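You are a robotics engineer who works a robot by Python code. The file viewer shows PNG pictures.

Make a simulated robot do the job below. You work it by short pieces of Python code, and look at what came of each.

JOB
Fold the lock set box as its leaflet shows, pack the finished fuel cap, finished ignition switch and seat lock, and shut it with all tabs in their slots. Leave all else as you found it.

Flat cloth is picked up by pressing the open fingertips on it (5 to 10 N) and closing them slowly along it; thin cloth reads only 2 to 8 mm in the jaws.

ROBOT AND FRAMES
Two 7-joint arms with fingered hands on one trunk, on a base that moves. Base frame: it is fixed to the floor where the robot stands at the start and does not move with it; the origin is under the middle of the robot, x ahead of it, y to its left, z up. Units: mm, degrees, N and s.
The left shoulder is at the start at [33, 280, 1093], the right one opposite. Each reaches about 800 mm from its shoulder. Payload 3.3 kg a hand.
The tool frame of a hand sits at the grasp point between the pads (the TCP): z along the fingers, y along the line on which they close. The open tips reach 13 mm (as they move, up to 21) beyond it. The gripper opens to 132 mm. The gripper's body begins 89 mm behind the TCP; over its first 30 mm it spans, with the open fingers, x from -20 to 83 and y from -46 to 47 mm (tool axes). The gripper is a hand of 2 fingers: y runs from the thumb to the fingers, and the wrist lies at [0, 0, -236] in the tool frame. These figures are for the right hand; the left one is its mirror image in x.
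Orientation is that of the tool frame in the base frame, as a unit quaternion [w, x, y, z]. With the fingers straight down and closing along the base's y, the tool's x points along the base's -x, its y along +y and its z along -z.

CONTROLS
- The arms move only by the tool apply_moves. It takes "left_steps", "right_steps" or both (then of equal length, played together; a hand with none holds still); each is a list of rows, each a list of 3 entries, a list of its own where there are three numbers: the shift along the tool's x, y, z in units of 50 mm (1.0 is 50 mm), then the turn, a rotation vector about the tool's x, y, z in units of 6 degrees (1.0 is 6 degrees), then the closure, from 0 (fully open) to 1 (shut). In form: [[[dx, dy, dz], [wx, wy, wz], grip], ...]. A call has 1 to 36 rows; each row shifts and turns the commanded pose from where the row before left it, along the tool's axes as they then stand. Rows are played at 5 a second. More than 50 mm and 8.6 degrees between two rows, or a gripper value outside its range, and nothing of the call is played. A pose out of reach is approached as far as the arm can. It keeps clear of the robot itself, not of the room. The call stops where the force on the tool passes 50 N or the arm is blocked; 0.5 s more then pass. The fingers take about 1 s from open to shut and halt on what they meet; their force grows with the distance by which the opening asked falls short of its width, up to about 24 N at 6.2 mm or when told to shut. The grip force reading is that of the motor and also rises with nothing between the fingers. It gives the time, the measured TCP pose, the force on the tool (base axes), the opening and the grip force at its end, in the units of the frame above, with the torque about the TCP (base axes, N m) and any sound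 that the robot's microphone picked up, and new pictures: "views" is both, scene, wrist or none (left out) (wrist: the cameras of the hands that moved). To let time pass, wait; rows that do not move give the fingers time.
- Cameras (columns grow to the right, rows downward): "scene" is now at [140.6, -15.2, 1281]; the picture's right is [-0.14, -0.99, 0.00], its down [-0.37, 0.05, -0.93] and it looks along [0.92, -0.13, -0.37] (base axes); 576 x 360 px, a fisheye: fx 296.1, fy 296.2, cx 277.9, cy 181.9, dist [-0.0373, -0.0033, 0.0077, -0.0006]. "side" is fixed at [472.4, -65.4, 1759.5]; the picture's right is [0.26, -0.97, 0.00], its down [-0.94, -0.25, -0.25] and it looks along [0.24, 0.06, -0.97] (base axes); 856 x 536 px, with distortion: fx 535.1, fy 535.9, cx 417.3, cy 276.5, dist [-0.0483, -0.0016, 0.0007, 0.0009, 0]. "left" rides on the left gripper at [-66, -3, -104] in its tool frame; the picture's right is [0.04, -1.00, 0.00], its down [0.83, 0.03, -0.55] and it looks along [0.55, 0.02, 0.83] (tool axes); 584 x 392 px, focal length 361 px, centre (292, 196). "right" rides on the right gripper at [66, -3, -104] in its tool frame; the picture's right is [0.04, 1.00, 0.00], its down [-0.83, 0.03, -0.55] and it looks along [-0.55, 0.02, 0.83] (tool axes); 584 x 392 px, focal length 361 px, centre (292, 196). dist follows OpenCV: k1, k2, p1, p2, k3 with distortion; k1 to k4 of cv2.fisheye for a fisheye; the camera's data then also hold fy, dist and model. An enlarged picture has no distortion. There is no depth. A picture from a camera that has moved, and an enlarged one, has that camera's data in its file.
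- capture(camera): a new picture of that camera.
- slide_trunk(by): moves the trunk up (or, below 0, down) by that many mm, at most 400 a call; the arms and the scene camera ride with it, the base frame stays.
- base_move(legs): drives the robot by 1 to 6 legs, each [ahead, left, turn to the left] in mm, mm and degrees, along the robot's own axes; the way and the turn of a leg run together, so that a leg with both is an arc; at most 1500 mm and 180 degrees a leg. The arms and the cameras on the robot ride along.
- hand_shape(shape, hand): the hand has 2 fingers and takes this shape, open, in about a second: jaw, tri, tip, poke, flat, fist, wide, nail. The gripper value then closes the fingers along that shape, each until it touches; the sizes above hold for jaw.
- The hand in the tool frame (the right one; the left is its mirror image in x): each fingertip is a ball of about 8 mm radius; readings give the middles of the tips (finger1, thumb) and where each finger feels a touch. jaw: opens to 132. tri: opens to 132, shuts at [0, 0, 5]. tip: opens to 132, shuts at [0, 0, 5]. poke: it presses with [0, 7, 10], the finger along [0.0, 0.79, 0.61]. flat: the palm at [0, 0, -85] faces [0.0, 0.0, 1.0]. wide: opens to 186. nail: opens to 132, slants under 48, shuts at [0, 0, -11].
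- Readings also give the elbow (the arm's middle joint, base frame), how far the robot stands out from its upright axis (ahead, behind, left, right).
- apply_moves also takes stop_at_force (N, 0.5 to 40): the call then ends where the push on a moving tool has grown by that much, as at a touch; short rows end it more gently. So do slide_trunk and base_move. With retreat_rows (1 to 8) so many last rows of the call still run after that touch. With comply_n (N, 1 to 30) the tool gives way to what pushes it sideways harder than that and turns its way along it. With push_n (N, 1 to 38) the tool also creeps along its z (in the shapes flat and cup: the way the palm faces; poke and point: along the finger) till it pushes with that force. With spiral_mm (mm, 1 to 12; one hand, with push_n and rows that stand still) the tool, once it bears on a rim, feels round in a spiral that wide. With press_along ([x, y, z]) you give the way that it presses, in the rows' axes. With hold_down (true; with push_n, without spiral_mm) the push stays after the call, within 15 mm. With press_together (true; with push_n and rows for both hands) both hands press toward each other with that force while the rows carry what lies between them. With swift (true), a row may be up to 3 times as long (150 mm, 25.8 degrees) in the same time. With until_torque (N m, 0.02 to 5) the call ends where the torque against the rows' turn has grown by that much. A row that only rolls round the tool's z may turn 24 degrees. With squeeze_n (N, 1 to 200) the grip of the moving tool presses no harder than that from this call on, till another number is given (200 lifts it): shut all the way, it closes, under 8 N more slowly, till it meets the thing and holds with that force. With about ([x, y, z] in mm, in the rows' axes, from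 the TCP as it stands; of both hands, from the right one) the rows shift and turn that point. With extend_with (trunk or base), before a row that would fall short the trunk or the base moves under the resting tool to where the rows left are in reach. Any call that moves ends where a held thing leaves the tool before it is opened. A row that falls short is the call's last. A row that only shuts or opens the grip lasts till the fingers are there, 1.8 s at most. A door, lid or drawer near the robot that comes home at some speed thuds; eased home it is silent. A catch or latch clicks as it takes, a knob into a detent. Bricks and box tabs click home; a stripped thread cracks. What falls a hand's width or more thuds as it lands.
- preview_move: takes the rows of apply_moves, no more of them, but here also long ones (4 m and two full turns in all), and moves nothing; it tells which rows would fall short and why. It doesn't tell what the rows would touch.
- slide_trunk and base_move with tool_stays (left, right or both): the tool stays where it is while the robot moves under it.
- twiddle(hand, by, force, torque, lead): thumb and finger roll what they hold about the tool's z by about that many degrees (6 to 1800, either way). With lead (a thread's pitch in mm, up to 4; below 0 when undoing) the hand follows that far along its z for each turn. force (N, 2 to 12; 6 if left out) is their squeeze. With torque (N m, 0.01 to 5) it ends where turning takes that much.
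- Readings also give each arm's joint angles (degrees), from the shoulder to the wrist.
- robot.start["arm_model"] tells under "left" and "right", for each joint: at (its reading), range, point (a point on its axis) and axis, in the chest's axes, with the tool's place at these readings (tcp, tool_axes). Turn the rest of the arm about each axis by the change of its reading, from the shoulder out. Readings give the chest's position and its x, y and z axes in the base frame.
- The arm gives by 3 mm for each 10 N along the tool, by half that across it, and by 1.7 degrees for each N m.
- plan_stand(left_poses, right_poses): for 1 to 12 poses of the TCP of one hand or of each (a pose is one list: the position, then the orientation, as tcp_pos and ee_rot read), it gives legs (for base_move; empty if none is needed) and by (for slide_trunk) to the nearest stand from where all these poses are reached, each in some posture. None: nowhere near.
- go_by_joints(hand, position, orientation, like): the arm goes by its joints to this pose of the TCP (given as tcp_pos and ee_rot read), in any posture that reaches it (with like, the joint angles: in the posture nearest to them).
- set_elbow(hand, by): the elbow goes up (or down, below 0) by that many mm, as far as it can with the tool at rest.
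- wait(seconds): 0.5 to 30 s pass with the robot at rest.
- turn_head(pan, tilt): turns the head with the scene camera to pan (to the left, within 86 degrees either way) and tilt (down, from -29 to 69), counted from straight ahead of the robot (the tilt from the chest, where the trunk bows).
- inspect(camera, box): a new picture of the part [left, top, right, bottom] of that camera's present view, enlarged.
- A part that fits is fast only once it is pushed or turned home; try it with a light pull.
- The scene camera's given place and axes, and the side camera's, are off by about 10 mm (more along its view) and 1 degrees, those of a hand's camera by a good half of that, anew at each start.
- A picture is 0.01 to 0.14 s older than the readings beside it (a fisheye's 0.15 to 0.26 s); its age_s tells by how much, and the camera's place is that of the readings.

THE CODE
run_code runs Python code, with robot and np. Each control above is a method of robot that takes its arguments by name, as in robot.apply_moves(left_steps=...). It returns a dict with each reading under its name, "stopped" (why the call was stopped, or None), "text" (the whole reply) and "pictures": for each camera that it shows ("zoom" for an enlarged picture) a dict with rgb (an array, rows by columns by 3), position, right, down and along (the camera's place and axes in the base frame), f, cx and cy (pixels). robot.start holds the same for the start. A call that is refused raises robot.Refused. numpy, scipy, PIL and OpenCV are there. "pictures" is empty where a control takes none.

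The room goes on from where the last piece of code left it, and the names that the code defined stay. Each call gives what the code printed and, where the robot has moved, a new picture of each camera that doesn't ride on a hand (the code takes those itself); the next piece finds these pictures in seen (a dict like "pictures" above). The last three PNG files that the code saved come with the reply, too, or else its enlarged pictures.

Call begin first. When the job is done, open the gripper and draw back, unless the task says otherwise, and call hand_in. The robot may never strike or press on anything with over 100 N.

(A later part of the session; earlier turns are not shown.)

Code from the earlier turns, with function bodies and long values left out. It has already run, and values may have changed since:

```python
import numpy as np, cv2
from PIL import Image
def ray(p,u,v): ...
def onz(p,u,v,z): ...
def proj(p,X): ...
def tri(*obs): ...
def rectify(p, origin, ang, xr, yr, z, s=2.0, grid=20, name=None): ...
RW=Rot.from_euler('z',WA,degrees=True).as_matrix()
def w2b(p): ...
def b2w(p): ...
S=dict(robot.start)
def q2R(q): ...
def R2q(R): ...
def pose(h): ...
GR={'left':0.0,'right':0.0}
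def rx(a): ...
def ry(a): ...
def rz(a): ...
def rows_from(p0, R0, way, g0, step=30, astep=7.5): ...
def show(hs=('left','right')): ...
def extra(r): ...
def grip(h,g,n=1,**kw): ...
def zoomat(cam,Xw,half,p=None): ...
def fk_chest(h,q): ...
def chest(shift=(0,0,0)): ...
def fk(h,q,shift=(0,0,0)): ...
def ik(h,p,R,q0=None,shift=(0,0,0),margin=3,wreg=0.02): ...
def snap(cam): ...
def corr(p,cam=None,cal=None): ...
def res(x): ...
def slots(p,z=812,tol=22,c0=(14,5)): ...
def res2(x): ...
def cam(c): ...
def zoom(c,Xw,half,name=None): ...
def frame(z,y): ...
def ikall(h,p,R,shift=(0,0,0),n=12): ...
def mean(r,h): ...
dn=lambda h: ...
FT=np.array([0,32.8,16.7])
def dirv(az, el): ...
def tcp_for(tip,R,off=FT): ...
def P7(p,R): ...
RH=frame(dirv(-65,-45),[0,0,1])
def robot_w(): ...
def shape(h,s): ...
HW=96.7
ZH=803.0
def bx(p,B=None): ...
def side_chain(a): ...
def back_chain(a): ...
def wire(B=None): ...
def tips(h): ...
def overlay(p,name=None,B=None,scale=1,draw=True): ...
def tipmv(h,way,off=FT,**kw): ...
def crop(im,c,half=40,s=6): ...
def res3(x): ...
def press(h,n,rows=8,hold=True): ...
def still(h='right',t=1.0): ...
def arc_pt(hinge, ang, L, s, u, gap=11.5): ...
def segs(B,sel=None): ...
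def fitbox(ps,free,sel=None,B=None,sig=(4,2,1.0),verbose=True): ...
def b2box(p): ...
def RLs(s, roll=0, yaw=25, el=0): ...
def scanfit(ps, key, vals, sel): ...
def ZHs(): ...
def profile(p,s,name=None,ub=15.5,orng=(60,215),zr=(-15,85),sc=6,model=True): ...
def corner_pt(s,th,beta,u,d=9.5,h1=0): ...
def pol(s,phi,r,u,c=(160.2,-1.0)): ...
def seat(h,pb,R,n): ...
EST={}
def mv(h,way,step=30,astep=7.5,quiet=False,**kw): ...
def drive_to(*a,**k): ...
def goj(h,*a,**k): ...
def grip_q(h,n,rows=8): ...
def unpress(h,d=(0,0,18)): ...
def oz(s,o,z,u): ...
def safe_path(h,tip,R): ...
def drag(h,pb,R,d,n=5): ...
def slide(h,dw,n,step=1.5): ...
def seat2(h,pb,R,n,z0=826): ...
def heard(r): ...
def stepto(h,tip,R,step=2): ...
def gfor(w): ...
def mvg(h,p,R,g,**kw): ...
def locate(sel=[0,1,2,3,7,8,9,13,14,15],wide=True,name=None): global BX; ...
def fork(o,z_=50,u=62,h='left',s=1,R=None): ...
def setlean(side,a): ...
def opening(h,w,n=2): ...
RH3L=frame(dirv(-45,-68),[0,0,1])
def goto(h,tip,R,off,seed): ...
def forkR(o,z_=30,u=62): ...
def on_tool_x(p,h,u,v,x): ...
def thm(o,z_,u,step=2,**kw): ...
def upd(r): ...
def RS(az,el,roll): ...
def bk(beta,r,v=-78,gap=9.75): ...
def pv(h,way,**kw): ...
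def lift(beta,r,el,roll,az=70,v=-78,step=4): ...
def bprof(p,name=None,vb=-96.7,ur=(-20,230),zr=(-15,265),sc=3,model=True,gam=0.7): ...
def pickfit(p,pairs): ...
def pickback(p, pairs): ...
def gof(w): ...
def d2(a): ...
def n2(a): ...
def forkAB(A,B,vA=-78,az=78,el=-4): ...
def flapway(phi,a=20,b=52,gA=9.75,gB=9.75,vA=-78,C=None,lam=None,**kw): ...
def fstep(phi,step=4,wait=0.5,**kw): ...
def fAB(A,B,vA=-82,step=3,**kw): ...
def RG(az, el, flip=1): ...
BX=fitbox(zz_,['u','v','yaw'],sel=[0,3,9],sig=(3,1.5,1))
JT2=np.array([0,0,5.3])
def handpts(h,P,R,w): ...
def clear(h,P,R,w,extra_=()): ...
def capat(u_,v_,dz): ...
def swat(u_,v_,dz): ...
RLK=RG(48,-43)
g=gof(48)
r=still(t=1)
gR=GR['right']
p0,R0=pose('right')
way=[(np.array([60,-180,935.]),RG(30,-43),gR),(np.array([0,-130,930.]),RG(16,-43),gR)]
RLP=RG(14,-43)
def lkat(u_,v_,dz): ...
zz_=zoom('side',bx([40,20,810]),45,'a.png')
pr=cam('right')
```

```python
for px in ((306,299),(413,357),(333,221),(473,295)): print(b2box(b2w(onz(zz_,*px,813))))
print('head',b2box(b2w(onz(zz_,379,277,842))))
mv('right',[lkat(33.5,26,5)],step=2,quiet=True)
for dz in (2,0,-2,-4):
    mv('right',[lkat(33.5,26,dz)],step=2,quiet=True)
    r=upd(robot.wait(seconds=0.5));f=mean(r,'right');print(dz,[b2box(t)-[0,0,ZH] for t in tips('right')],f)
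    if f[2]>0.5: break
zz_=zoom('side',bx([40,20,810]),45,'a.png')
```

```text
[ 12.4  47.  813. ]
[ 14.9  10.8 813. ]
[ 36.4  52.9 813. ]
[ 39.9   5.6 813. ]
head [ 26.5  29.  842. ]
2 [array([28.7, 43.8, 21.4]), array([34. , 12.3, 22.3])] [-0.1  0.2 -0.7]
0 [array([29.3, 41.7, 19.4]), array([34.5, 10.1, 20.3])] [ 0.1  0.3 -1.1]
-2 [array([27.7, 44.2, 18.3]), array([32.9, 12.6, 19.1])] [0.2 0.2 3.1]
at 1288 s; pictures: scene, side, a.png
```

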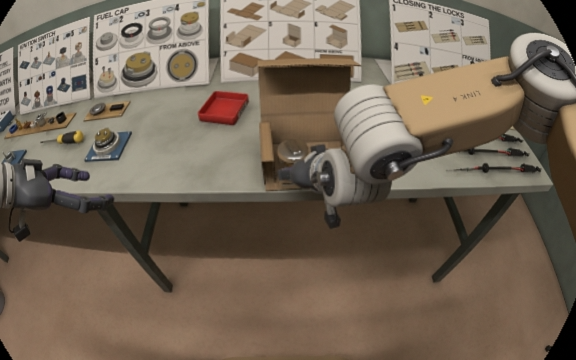

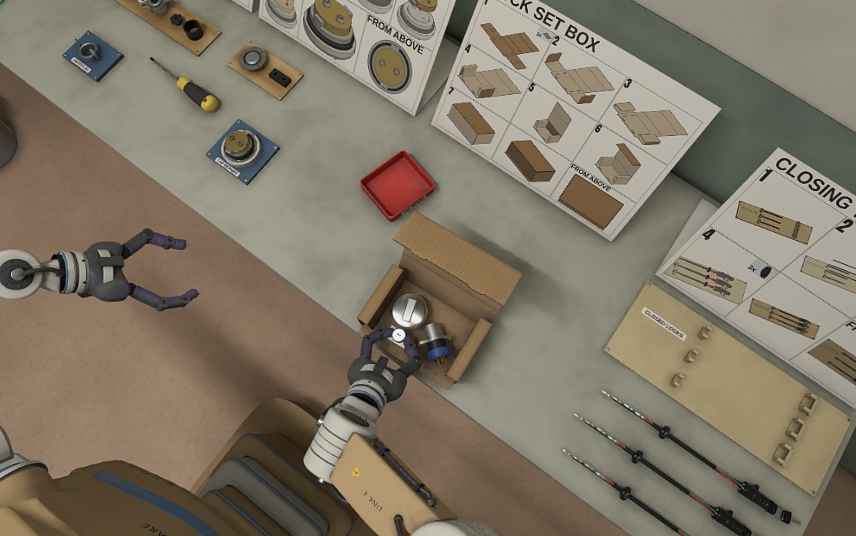

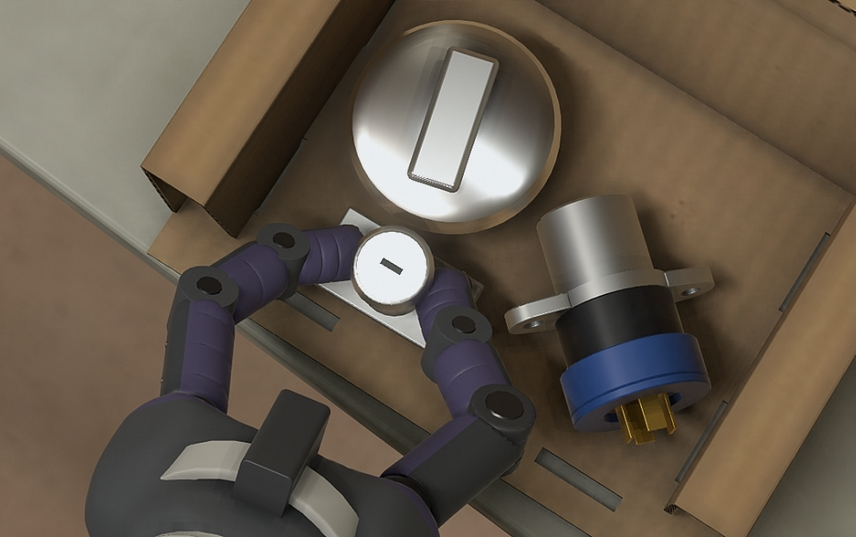

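```python
opening('right',33,3);still(t=0.5)
gR=GR['right'];EST.pop('right',None)
mv('right',[lkat(22,24.5,4),lkat(0,20,25)],step=4,stop_at_force=3,quiet=True)
way=[lkat(-10,0,70),(np.array([-10,-150,930.]),RG(20,-43),gR)]
if pv('right',way): mv('right',way,step=20)
zz_=zoom('side',[70,0,800],80,'a.png')
zc=zoom('scene',bx([50,0,830]),50,'b.png')
```

```text
open 31.6 0.0 [array([27.4, 50.2, 18.4]), array([35.6,  3.1, 18.9])] [] []
    left meanF [0.01, 0.11, 0.1] tip [-121.9  320.6  925.8] 
    right meanF [-0.16, 0.72, 0.06] tip [ 23.   45.6 821.5] [None, [-1.1, -34.2, 3.6]]
7 every row is in reach
  >> right joints allow a turn about the tool's z of: [110.0, -230.0]
right p [ -12.9 -150.7  927.4] z [0.69, 0.25, -0.68] y [-0.34, 0.94, -0.0] F [0.3 0.2 0.1] M [-0.01, -0.0, -0.01] w 32.6 gf 0.0 tips [[0.0, 23.2, 5.5], [-0.3, -24.6, 5.2]] q [121.5, 48.5, -108.8, 131.9, -56.5, -26.4, 58.5]
at 1297 s; pictures: scene, side, a.png, b.png
```

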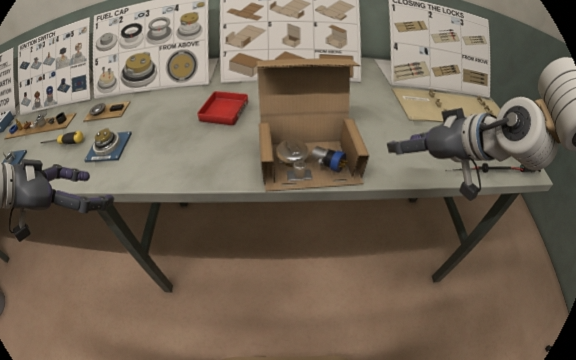

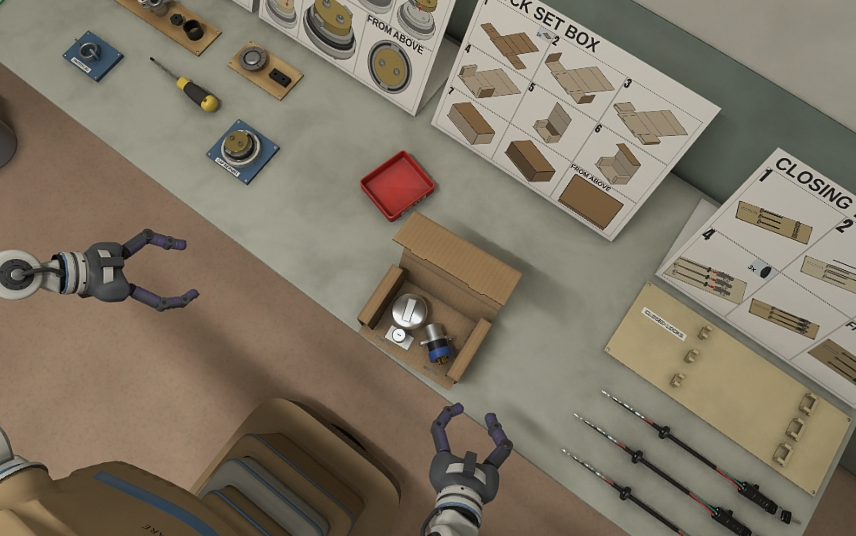

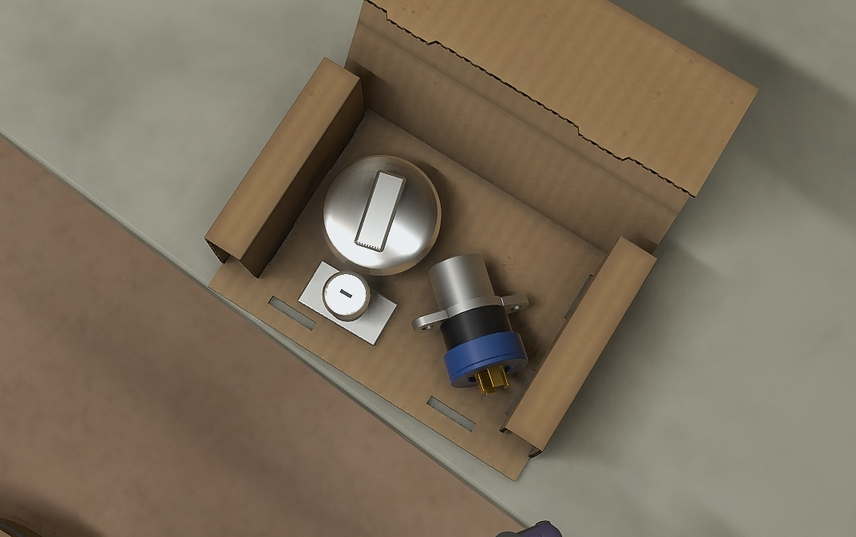

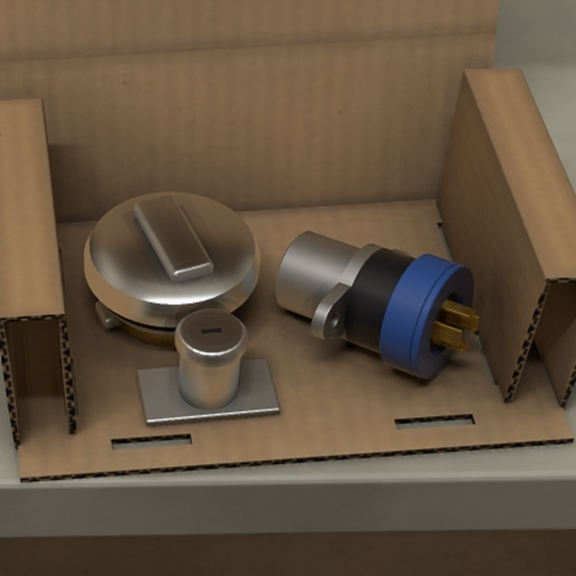

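```python
pickfit(zz_,[((517,480),(0,-HW,ZH)),((208,285),(0,HW,ZH)),((292,313),(12.5,50,ZH)),((451,414),(12.5,-50,ZH))])
print(np.round(RH,2),np.round(RH3L,2))
def RFL(az,el): # flat finger, thumb below
    return frame(dirv(az,el),[0,0,1])
HG=np.array([129.8,65.2])
def lidpt(lam,r,gap=9.7,v=-82,H=None):
    H=HG if H is None else H;q=H+r*d2(lam)-gap*n2(lam);return bx([q[0],v,ZH+q[1]])
rb=robot_w()
for st in ((-385,-64),(-385,-110),(-410,-90)):
    sh=(st[0]-rb[0],st[1]-rb[1],0);print(st)
    for nm,h,P_,R_,off in (('hold','left',bx([18,-15,ZH+7]),RFL(-35,-48),FT),('strip','left',oz(1,86,70,70),RH3L,FT),('top','left',bx([30,0,ZH+74]),RH3L,FT),
        ('l70','right',lidpt(70,98,H=np.array([152.4,62.5])),RS(80,-15,-90),JT2),('l90','right',lidpt(90,100),RS(86,-15,-90),JT2),('l135','right',lidpt(135,100),RS(86,-40,-90),JT2),('l180','right',lidpt(180,100),RS(80,-62,-90),JT2)):
        s=ikall(h,tcp_for(P_,R_,off),R_,shift=sh,n=5);print('   ',nm,(round(s[0][0]),np.round(s[0][1]).astype(int).tolist()) if s else None)
```

```text
res [[0.8, 0.0], [0.7, -0.2], [-0.6, 0.1], [-1.0, 0.2]]
{'u': -1.4673111979023332, 'v': -6.371105295707561, 'yaw': 4.10886891572814, 'R': [90, 90, 90], 'L': [90, 90, 90], 'B': [70.1, -0.3, 94.9]}
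[[ 0.9  0.3  0.3]
 [ 0.4 -0.6 -0.6]
 [ 0.   0.7 -0.7]] [[ 0.7  0.7  0.3]
 [ 0.7 -0.7 -0.3]
 [ 0.   0.4 -0.9]]
(-385, -64)
    hold (10, [20, 12, -55, 134, 40, -95, -12])
    strip (3, [-56, 144, 65, 119, -55, 5, 129])
    top (3, [105, 22, -84, 118, -81, -4, 143])
    l70 (40, [90, 17, -93, 44, -21, 55, 68])
    l90 (38, [96, 26, -109, 64, 3, 52, 86])
    l135 (42, [110, 29, -105, 89, -32, 33, 81])
    l180 (7, [95, 18, -76, 91, -77, 7, 81])
(-385, -110)
    hold (5, [5, 2, -31, 139, 29, -98, -29])
    strip (3, [100, 47, -81, 117, -81, 1, 117])
    top (3, [104, 31, -83, 123, -81, -2, 139])
    l70 (32, [89, 9, -87, 37, -29, 51, 62])
    l90 (41, [87, 18, -79, 57, -37, 45, 59])
    l135 (42, [110, 22, -105, 86, -30, 31, 85])
    l180 (25, [107, 11, -95, 89, -59, 15, 90])
(-410, -90)
    hold (12, [9, -1, -32, 132, 29, -96, -29])
    strip (3, [100, 41, -81, 109, -81, 0, 115])
    top (18, [115, 27, -100, 116, -66, 1, 137])
    l70 (10, [88, -1, -104, 12, 0, 70, 86])
    l90 (39, [92, 16, -95, 49, -18, 56, 71])
    l135 (39, [103, 22, -93, 77, -45, 33, 72])
    l180 (8, [96, 11, -78, 78, -76, 8, 75])
at 1297 s; pictures: none, as the robot has not moved
```

```python
for st in ((-410,-64),(-400,-20),(-425,-64)):
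    sh=(st[0]-rb[0],st[1]-rb[1],0);print(st)
    for nm,h,P_,R_,off in (('hold50','left',bx([18,-15,ZH+7]),RFL(-50,-55),FT),('hold63','left',bx([18,-15,ZH+7]),RFL(-63,-55),FT),('hold63b','left',bx([18,-15,ZH+7]),RFL(-63,-62),FT),('strip','left',oz(1,86,70,70),RFL(-60,-62),FT),('top','left',bx([30,0,ZH+74]),RFL(-60,-62),FT),
        ('l70','right',lidpt(70,98,H=np.array([152.4,62.5])),RS(72,-15,-90),JT2),('l90','right',lidpt(90,100),RS(86,-15,-90),JT2),('l180','right',lidpt(180,100),RS(80,-62,-90),JT2)):
        s=ikall(h,tcp_for(P_,R_,off),R_,shift=sh,n=6);print('   ',nm,(round(s[0][0]),np.round(s[0][1]).astype(int).tolist()) if s else None)
```

```text
(-410, -64)
    hold50 (18, [83, 31, -84, 121, -66, -28, 121])
    hold63 (25, [83, 35, -83, 115, -59, -16, 100])
    hold63b (21, [92, 29, -90, 111, -63, -10, 107])
    strip (18, [103, 44, -90, 107, -66, 6, 96])
    top None
    l70 (40, [86, 17, -81, 46, -31, 42, 61])
    l90 (42, [91, 19, -91, 48, -28, 58, 63])
    l180 (13, [99, 16, -83, 84, -71, 12, 77])
(-400, -20)
    hold50 (9, [16, -14, -29, 121, 18, -106, -36])
    hold63 (3, [19, -20, -19, 116, 25, -112, -62])
    hold63b (8, [82, 20, -76, 107, -76, -18, 109])
    strip (8, [93, 37, -76, 107, -76, -2, 101])
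    top (18, [105, 23, -90, 111, -66, -3, 121])
    l70 (47, [85, 24, -77, 51, -35, 43, 58])
    l90 (44, [94, 28, -103, 57, -7, 60, 78])
    l180 (23, [107, 25, -96, 94, -61, 18, 81])
(-425, -64)
    hold50 (22, [86, 31, -87, 118, -62, -26, 118])
    hold63 (19, [78, 34, -75, 110, -65, -16, 95])
    hold63b (21, [92, 28, -90, 107, -63, -9, 104])
    strip (20, [104, 42, -93, 102, -64, 7, 94])
    top (3, [91, 28, -71, 106, -81, -6, 107])
    l70 (37, [90, 14, -103, 40, -2, 50, 85])
    l90 (32, [92, 12, -93, 34, -31, 66, 59])
    l180 (3, [94, 13, -73, 74, -81, 6, 68])
at 1297 s; pictures: none, as the robot has not moved
```

```python
drive_to(-410,-64)
shape('left','flat')
RL2=RFL(-60,-62)
way=[(tcp_for(oz(1,130,130,30),RL2),RL2,0),(tcp_for(oz(1,84,85,66),RL2),RL2,0)]
if pv('left',way): mv('left',way,step=20)
for zz in (76,73,71,69,67,65,63,61):
    r=stepto('left',oz(1,84,zz,66),RL2)
    if S['left_force'][2]>10: break
still(t=1)
zc=zoom('scene',oz(1,80,30,30),35,'b.png')
```

```text
robot [-414.2  -60.7   -0.7]
13 every row is in reach
  >> left joints allow a turn about the tool's z of: [280.0, -70.0]
left p [ 41.3 109.3 886.3] z [0.23, -0.4, -0.88] y [0.44, -0.77, 0.47] F [ 0.2 -0.3 -0.3] M [-0.02, -0.02, 0.03] w 0.1 gf 0.0 tips [[-0.1, 34.0, 15.7], [0.5, 22.6, 1.6]] q [115.9, 43.0, -105.3, 110.2, -56.4, 10.2, 102.6]
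   [65.7 84.7 77.3] F [-0.3  0.6 -0.8] []
   [65.2 85.7 76.6] F [1.  0.1 0.1] []
   [66.7 85.3 72.7] F [0.  1.4 0.1] []
   [65.5 84.9 71.5] F [-0.6 -0.8  1. ] []
   [67.1 83.8 69.4] F [0.4 0.3 3.5] []
   [67.3 81.  68.6] F [-1.2  1.4  5.1] []
   [65.8 81.6 67.1] F [-1.9  2.4  8.2] []
   [67.5 82.4 65.9] F [-1.6  2.5 11.8] []
    left meanF [-1.14, 0.9, 12.23] tip [ 59.4  81.1 870.2] [[0.1, 32.3, 13.2], None]
    right meanF [0.27, 0.23, 0.02] tip [  58.4 -249.4  924.3]
at 1311 s; pictures: scene, side, b.png
```

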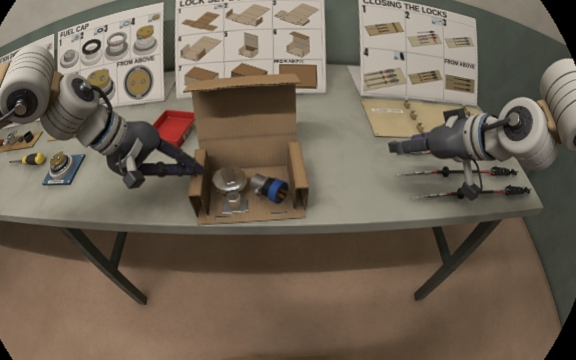

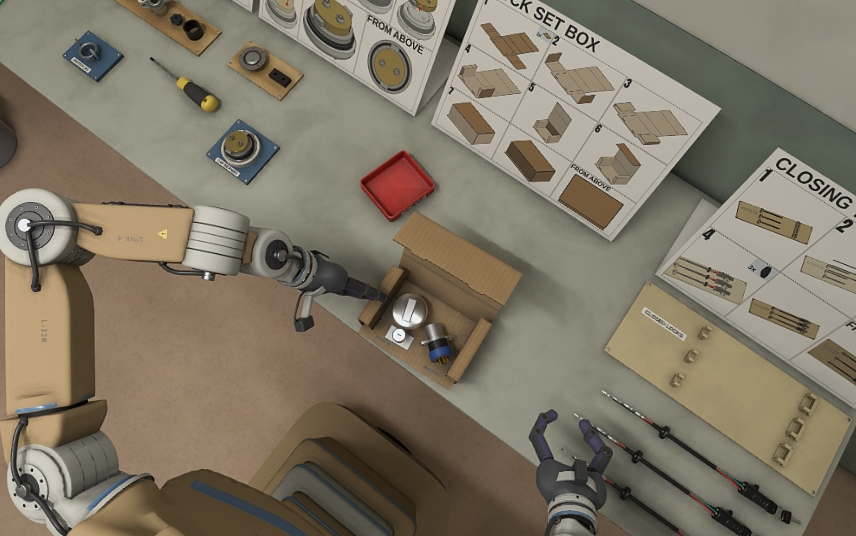

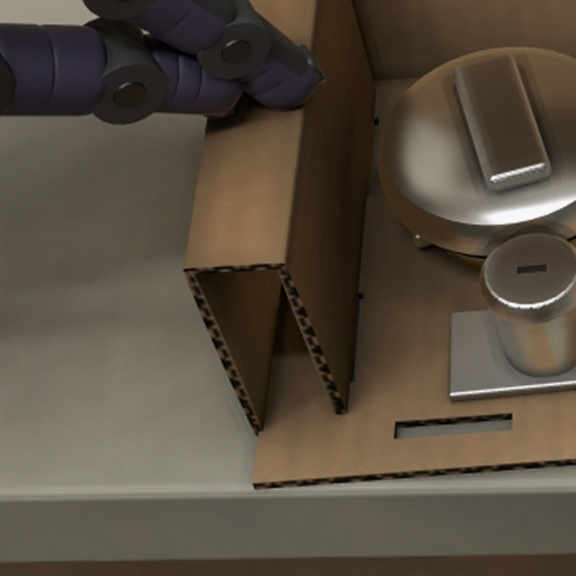

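```python
unpress('left',(0,0,22))
tipmv('left',[(oz(1,150,110,20),RL2)],quiet=True,step=20)
zL=zoom('side',oz(1,86,40,70),45,'a.png');zR=zoom('side',oz(-1,86,40,70),45,'b.png')
zc=zoom('scene',bx([15,0,835]),50,'c.png')
```

```text
at 1313 s; pictures: scene, side, a.png, b.png, c.png
```

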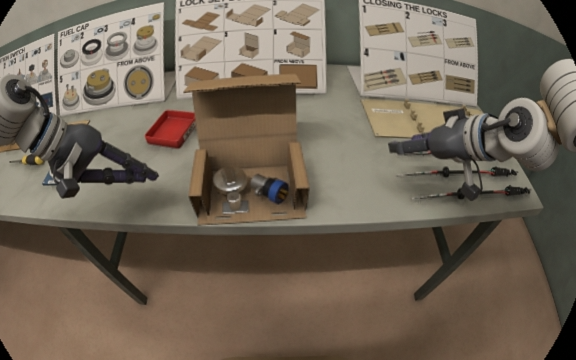

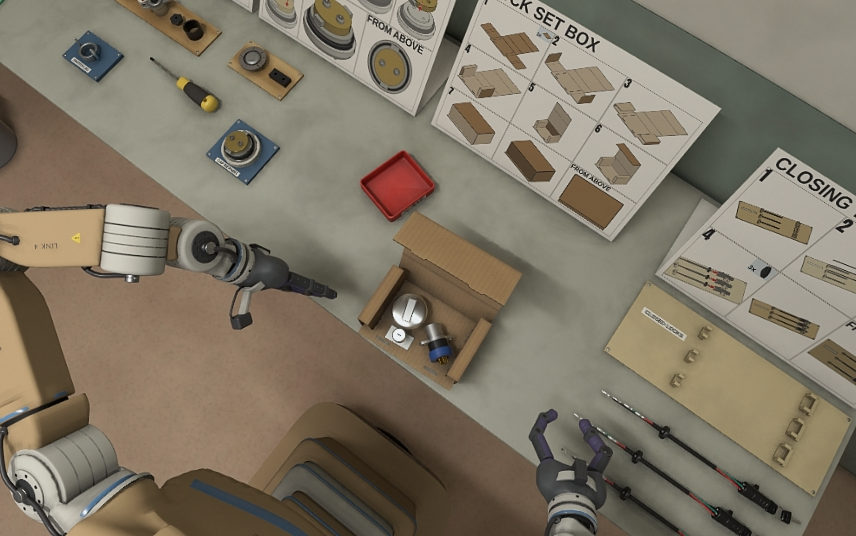

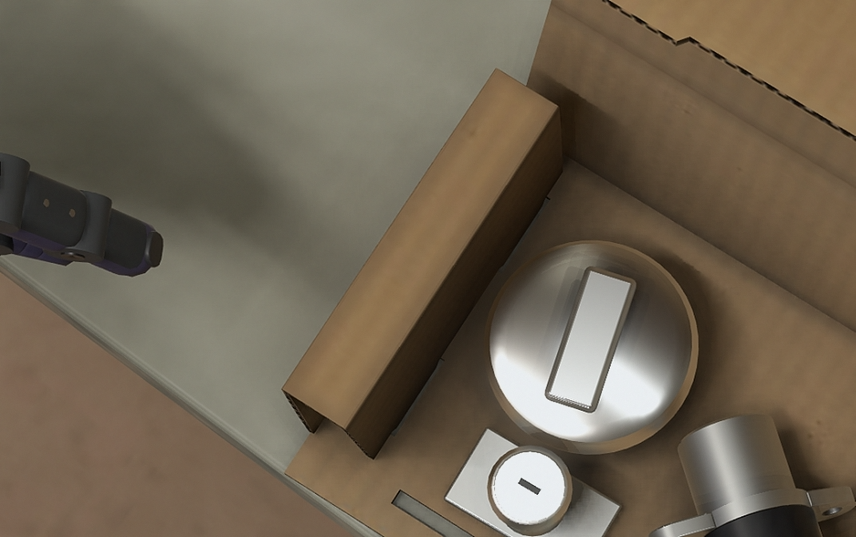

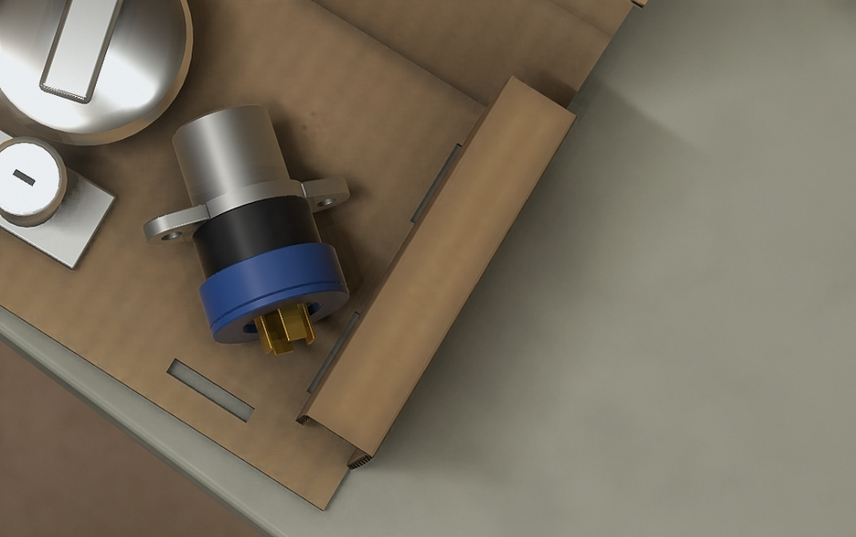

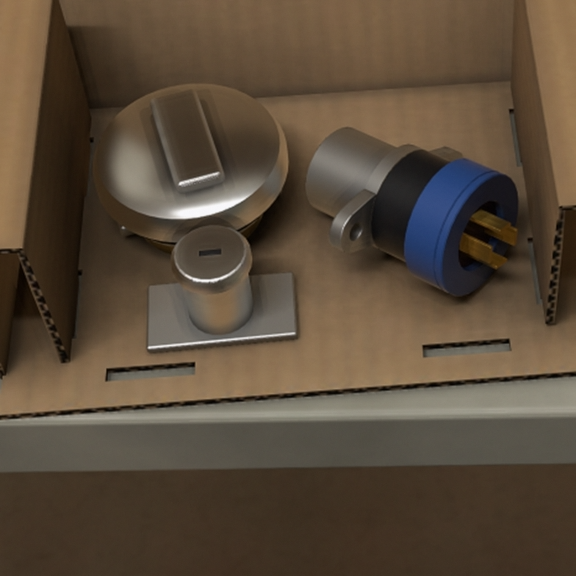

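```python
for nm,p_,px,h_ in (('L base corner',zL,(285,473),803),('L root',zL,(313,433),803),('L top outer',zL,(282,389),866),('L top inner',zL,(345,429),866),('L foot',zL,(374,459),804),('L top outer rear',zL,(496,68),866),('L top inner rear',zL,(558,106),866),
   ('R base corner',zR,(324,510),803),('R top outer',zR,(373,456),866),('R top inner',zR,(308,416),866),('R foot',zR,(297,421),804),('R top outer rear',zR,(577,115),866),('R top inner rear',zR,(513,75),866)):
    print(nm,b2box(b2w(onz(p_,*px,h_))))
```

```text
L base corner [  0.4  95.9 803. ]
L root [ 15.   95.5 803. ]
L top outer [ 15.2  98.9 866. ]
L top inner [ 15.1  77.4 866. ]
L foot [ 18.1  75.4 804. ]
L top outer rear [127.2  98.5 866. ]
L top inner rear [127.1  77.1 866. ]
R base corner [ -0.  -96.2 803. ]
R top outer [ 15.  -98.5 866. ]
R top inner [ 14.8 -77.7 866. ]
R foot [ 17.7 -76.1 804. ]
R top outer rear [127.1 -98.7 866. ]
R top inner rear [127.4 -77.6 866. ]
at 1313 s; pictures: none, as the robot has not moved
```

```python
RHo=RFL(-48,-54)
way=[(tcp_for(bx([-15,20,ZH+90]),RHo),RHo,0),(tcp_for(bx([8,-14,ZH+30]),RHo),RHo,0)]
if pv('left',way+[(tcp_for(bx([16,-15,ZH+3]),RHo),RHo,0)]):
    mv('left',way,step=15,quiet=True)
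    tipmv('left',(bx([16,-15,ZH+11]),RHo),quiet=True,step=5,stop_at_force=4)
    grip_q('left',18);print(b2box(tips('left')[0]),RW.T@np.array(S['left_force']))
g=gof(3)
def lidway(lam,r,az,el,gap=9.7,v=-84,H=None,roll=None):
    R=RS(az,el,-lam if roll is None else roll);return (tcp_for(lidpt(lam,r,gap,v,H),R,JT2),R,g)
H0=np.array([152.4,62.5])
w1=lidway(70,98,74,-15,gap=22,v=-135,H=H0)
way=[(np.array([110,-220,960.]),RG(45,-30),g),w1]
if pv('right',way+[lidway(70,98,74,-15,gap=20,H=H0),lidway(90,100,88,-15),lidway(135,100,88,-25),lidway(180,100,85,-35)]): mv('right',way,step=20)
pr=cam('right');overlay(pr,'a.png',scale=2,draw=True)
zc=zoom('scene',bx([15,0,825]),50,'b.png')
```

```text
9 every row is in reach
[ 18.9 -19.2 807.9] [ 1.7 -0.4 19.2]
19 every row is in reach
  >> left_touch: [[0.3, 29.2, 12.1], -] | right joints allow a turn about the tool's z of: [100.0, -310.0]
right p [ 214.2 -129.5  950.9] z [0.2, 0.94, -0.26] y [0.38, 0.17, 0.91] F [-0.  -0.4  1. ] M [-0.0, 0.01, -0.02] w 2.8 gf 0.0 tips [[-0.6, 10.0, 5.6], [-0.4, -10.5, 5.1]] q [90.0, 14.1, -89.3, 28.5, -31.2, 59.7, 78.3]
at 1326 s; pictures: scene, side, a.png, b.png
```

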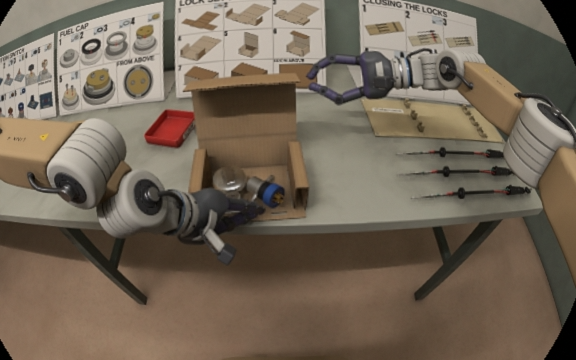

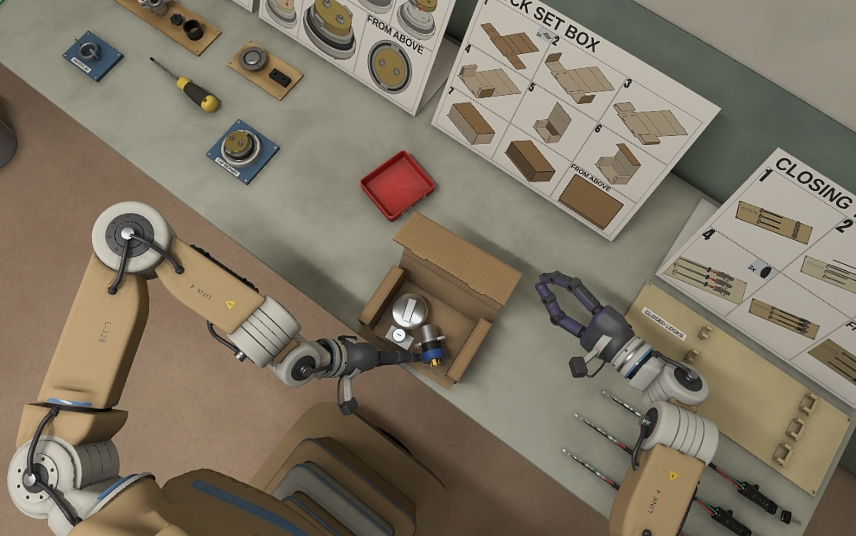

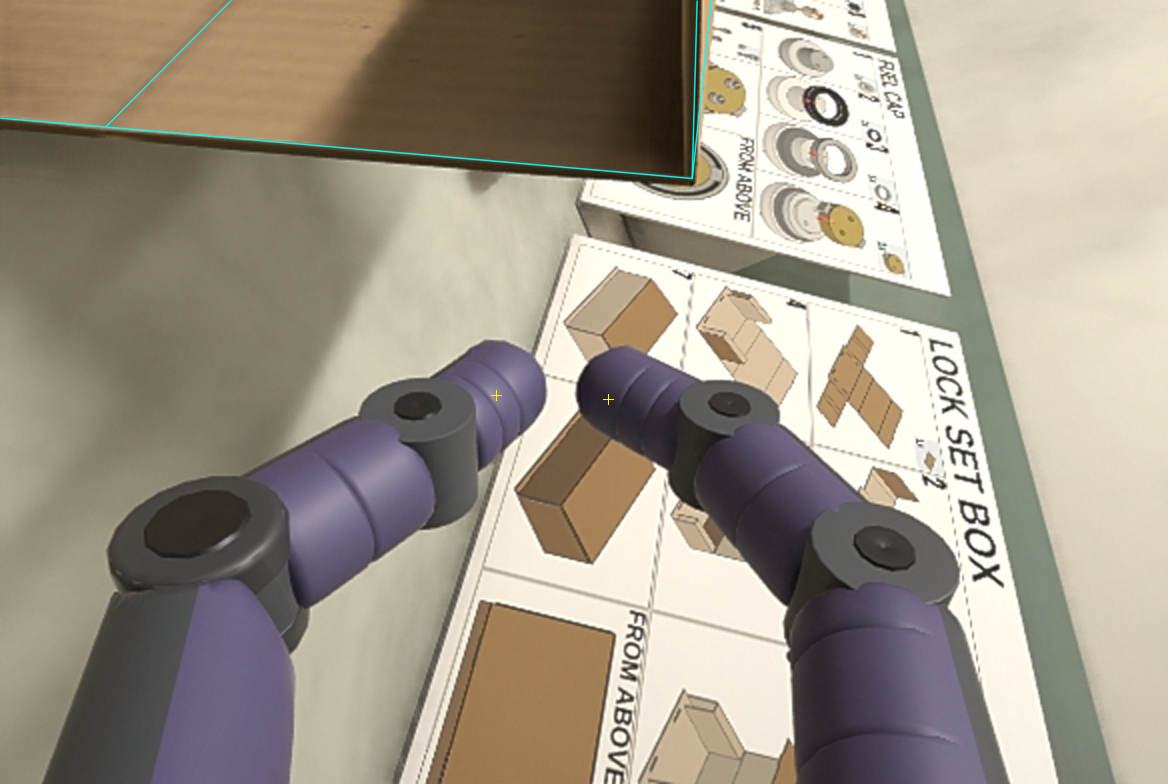

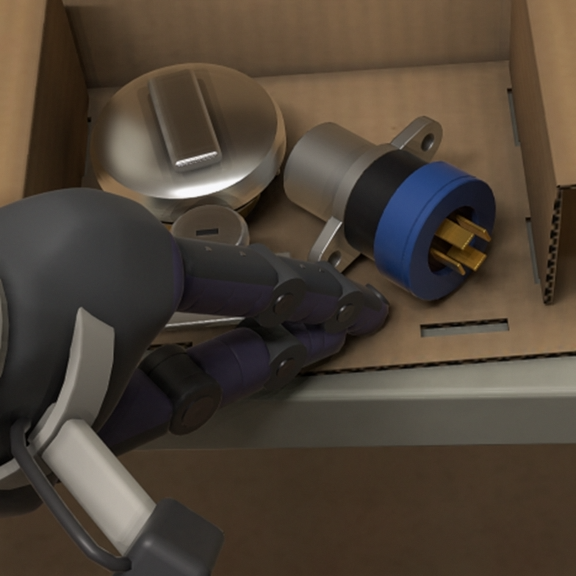

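```python
zR=zoom('side',bx([35,-30,815]),40,'a.png')
im=np.array(Image.open('a.png'))
for uu in (14.5,):
  for zz,c in ((0,(255,0,0)),(21,(0,255,255))):
    uv=proj(zR,np.array([w2b(bx([uu,v_,ZH+zz])) for v_ in (-75,60)]));cv2.line(im,tuple(uv[0].astype(int)),tuple(uv[1].astype(int)),c,1)
Image.fromarray(im).save('a.png')
```

```text
at 1326 s; pictures: a.png
```

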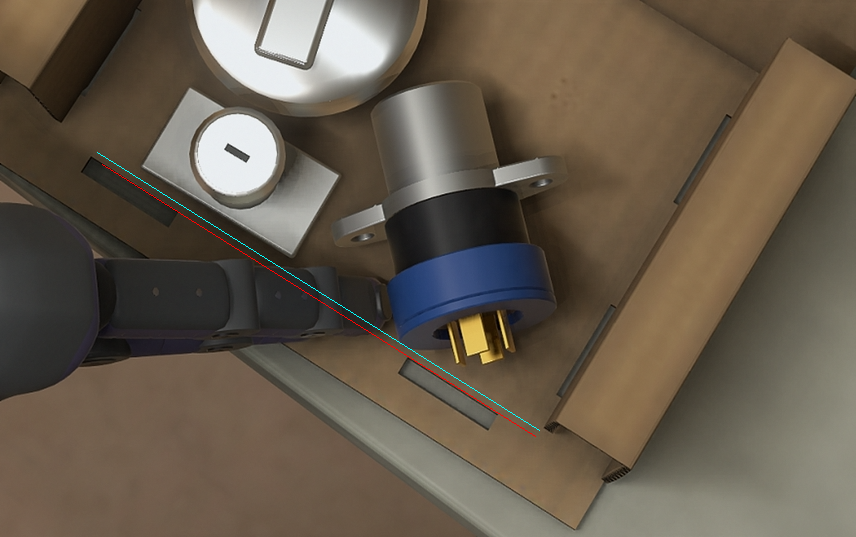

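```python
unpress('left',(-6,4,16))
tipmv('left',[(bx([-3,-22,ZH+22]),RHo),(bx([-3,-37,ZH+20]),RHo)],quiet=True,step=5)
for uu in (4,9,13,17):
    stepto('left',bx([uu,-37,ZH+20]),RHo)
tipmv('left',[(bx([0,-33,ZH+22]),RHo)],quiet=True,step=4)
still(t=1.5)
def frontline(name):
    zR=zoom('side',bx([45,-20,815]),50);im=zR['rgb'].copy()
    for zz,c in ((0,(255,0,0)),(21,(0,255,255))):
        uv=proj(zR,np.array([w2b(bx([14.5,v_,ZH+zz])) for v_ in (-75,60)]));cv2.line(im,tuple(uv[0].astype(int)),tuple(uv[1].astype(int)),c,1)
    Image.fromarray(im).save(name)
frontline('a.png')
```

```text
[  5.7 -38.9  19.9] F [-0.2 -0.3  0.2] []
   [  9.9 -37.4  20.9] F [ 0.2 -0.2  0.8] []
   [ 12.2 -36.8  22.1] F [-0.1 -0.5  0.1] []
   [ 17.4 -38.3  21.8] F [-1.4 -0.2 -0.1] []
    left meanF [0.09, 0.16, -0.07] tip [  1.4 -41.  827.2] 
    right meanF [-0.14, 0.18, 0.08] tip [ 220.4 -122.1  958.3]
at 1336 s; pictures: scene, side, a.png
```

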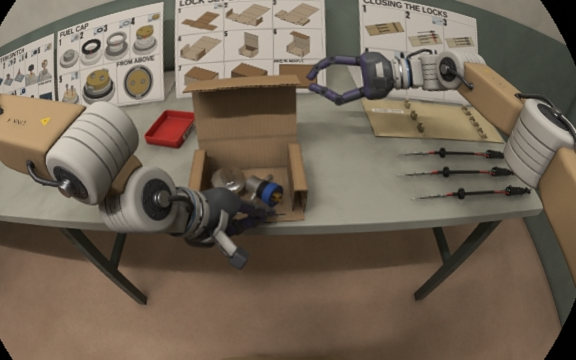

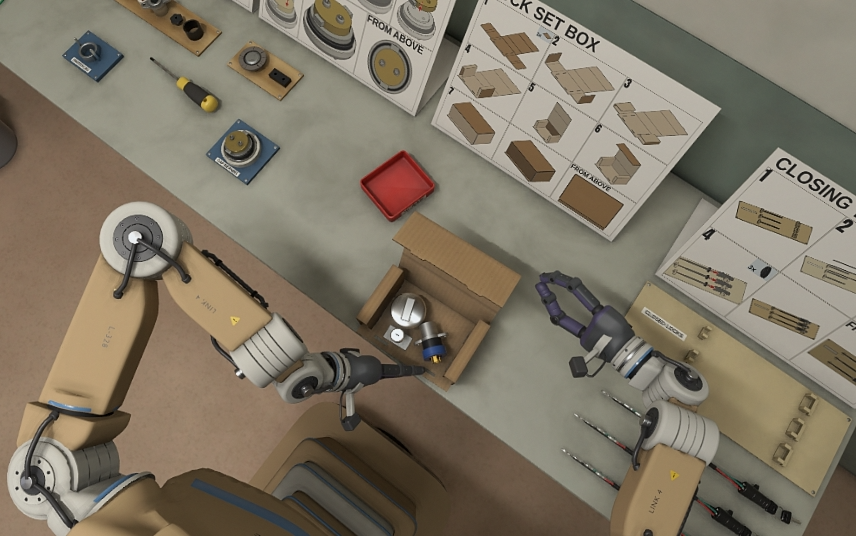

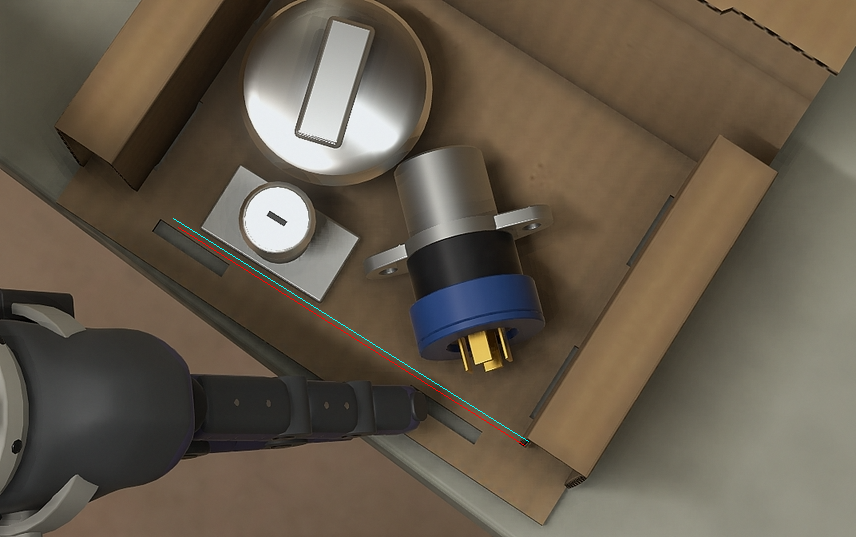

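```python
BX['u']-=3.0;BX['v']+=1.0
tipmv('left',[(bx([10,-14,ZH+24]),RHo),(bx([14,-13,ZH+11]),RHo)],quiet=True,step=5,stop_at_force=4)
grip_q('left',12,6);print(b2box(tips('left')[0]))
slide('left',(12,0,0),12,step=2);slide('left',(12,0,0),12,step=2);slide('left',(-1.5,0,0),12,step=2)
grip_q('left',18,6)
zz_=zoom('side',[80,0,800],80,'a.png')
```

```text
[ 15.5 -15.6 808. ]
  >> left_touch: [[0.3, 29.2, 10.6], -] | left joints allow a turn about the tool's z of: [310.0, -50.0]
   left [ 22.9 -16.9 808.3] FL [-2.8 -2.6 14.8] FR [ 0.3  0.  -0.4]
  >> left_touch: [[-0.1, 30.5, 12.0], -] | left joints allow a turn about the tool's z of: [300.0, -50.0]
   left [ 36.7 -16.9 808.5] FL [-3.5 -0.7 11.8] FR [-0.2 -0.1  0.2]
  >> left_touch: [[-0.2, 30.7, 13.8], -] | left joints allow a turn about the tool's z of: [300.0, -50.0]
   left [ 37.  -17.7 808. ] FL [-2.4  0.5 13.4] FR [-0.1  0.4  0. ]
at 1345 s; pictures: scene, side, a.png
```

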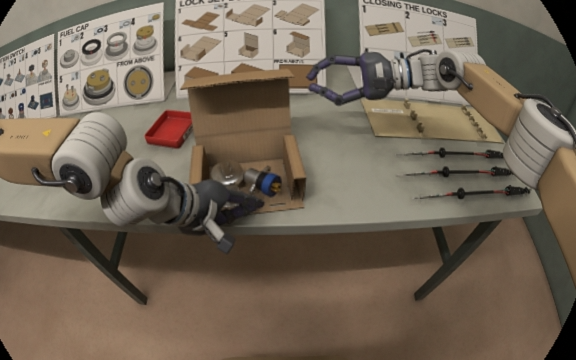

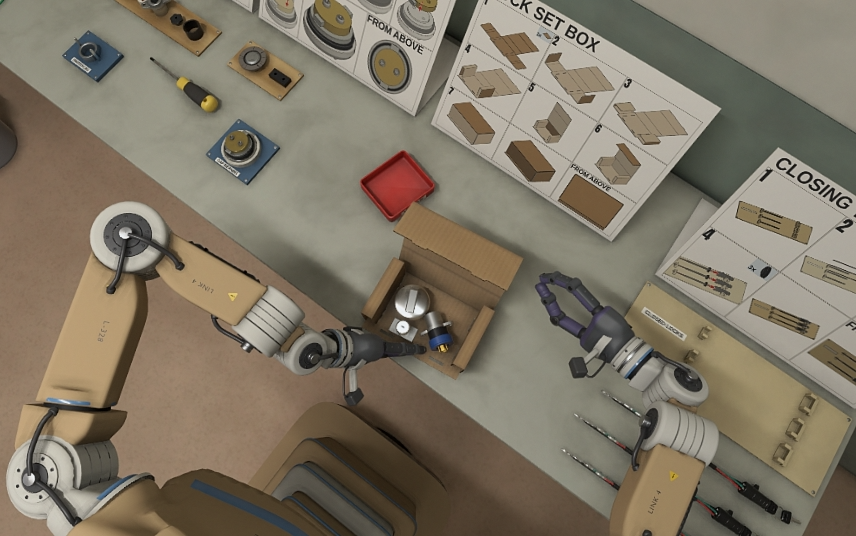

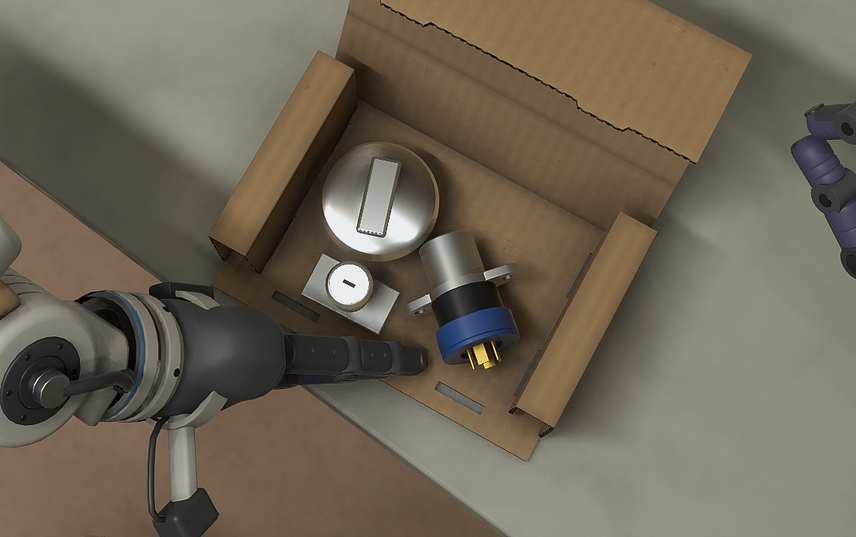

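```python
pickfit(zz_,[((529,460),(0,-HW,ZH)),((211,284),(0,HW,ZH)),((296,305),(12.5,50,ZH)),((459,398),(12.5,-50,ZH))])
pickback(zz_,[((751,56),2,-1),((697,163),3,-1)])
H0=back_chain(BX['B'])[1]-[0,0]
path=[lidway(70,98,70,-15,gap=24,v=-130,H=H0),lidway(70,98,70,-15,gap=22,H=H0),lidway(90,100,84,-15),lidway(135,100,84,-25),lidway(180,100,82,-35)]
ok=pv('right',path)
```

```text
res [[0.8, -0.1], [0.4, -0.7], [0.0, 0.4], [-1.2, 0.4]]
{'u': 15.719728867877556, 'v': -5.219163894947849, 'yaw': 7.144239023305933, 'R': [90, 90, 90], 'L': [90, 90, 90], 'B': [70.1, -0.3, 94.9]}
[105.1, -67.7, 130.0] [ 0.5  0.3 -0.1 -0.1] [[129.8   0. ]
 [112.5  64.2]
 [206.2 135.9]
 [142.8 150.1]
 [139.7 150.8]]
21 every row is in reach
at 1345 s; pictures: scene, side
```

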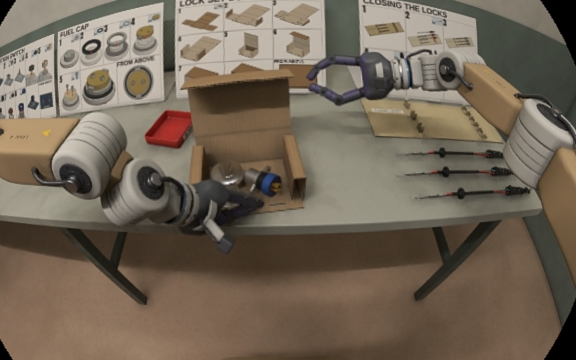

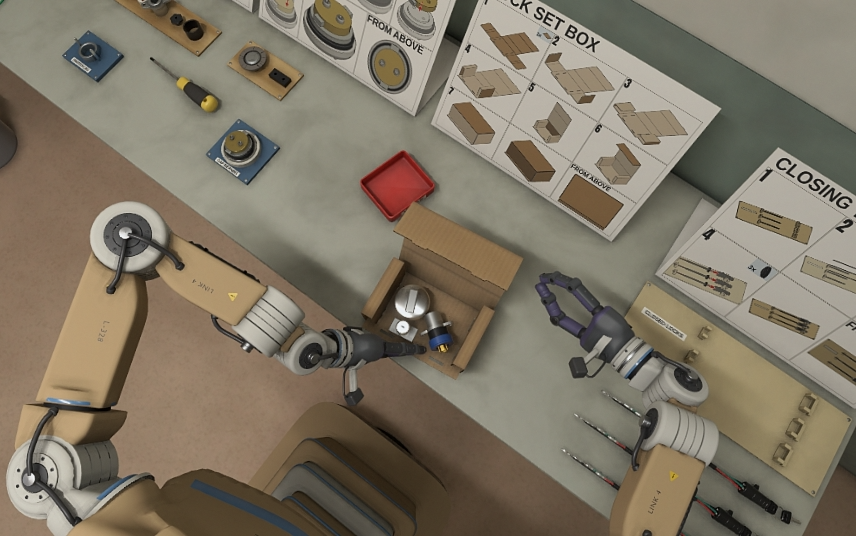

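```python
BX['B']=[70.1,-0.3,94.9];H0=np.array([152.4,62.5])
path=[lidway(70,98,70,-15,gap=24,v=-130,H=H0),lidway(70,98,70,-15,gap=22,H=H0),lidway(90,100,84,-15),lidway(135,100,84,-25),lidway(180,100,82,-35)]
if pv('right',path): mv('right',path[:1],step=10)
pr=cam('right');overlay(pr,'a.png',scale=2,draw=True)
```

```text
21 right hand would fall short: row 1 (row 1: the arm is stretched; short by 10.0 mm and 0.0 degrees; another posture of the arm reaches the last pose; with extend_with the robot looks for a place from which the rows are in reach)
at 1345 s; pictures: scene, side, a.png
```

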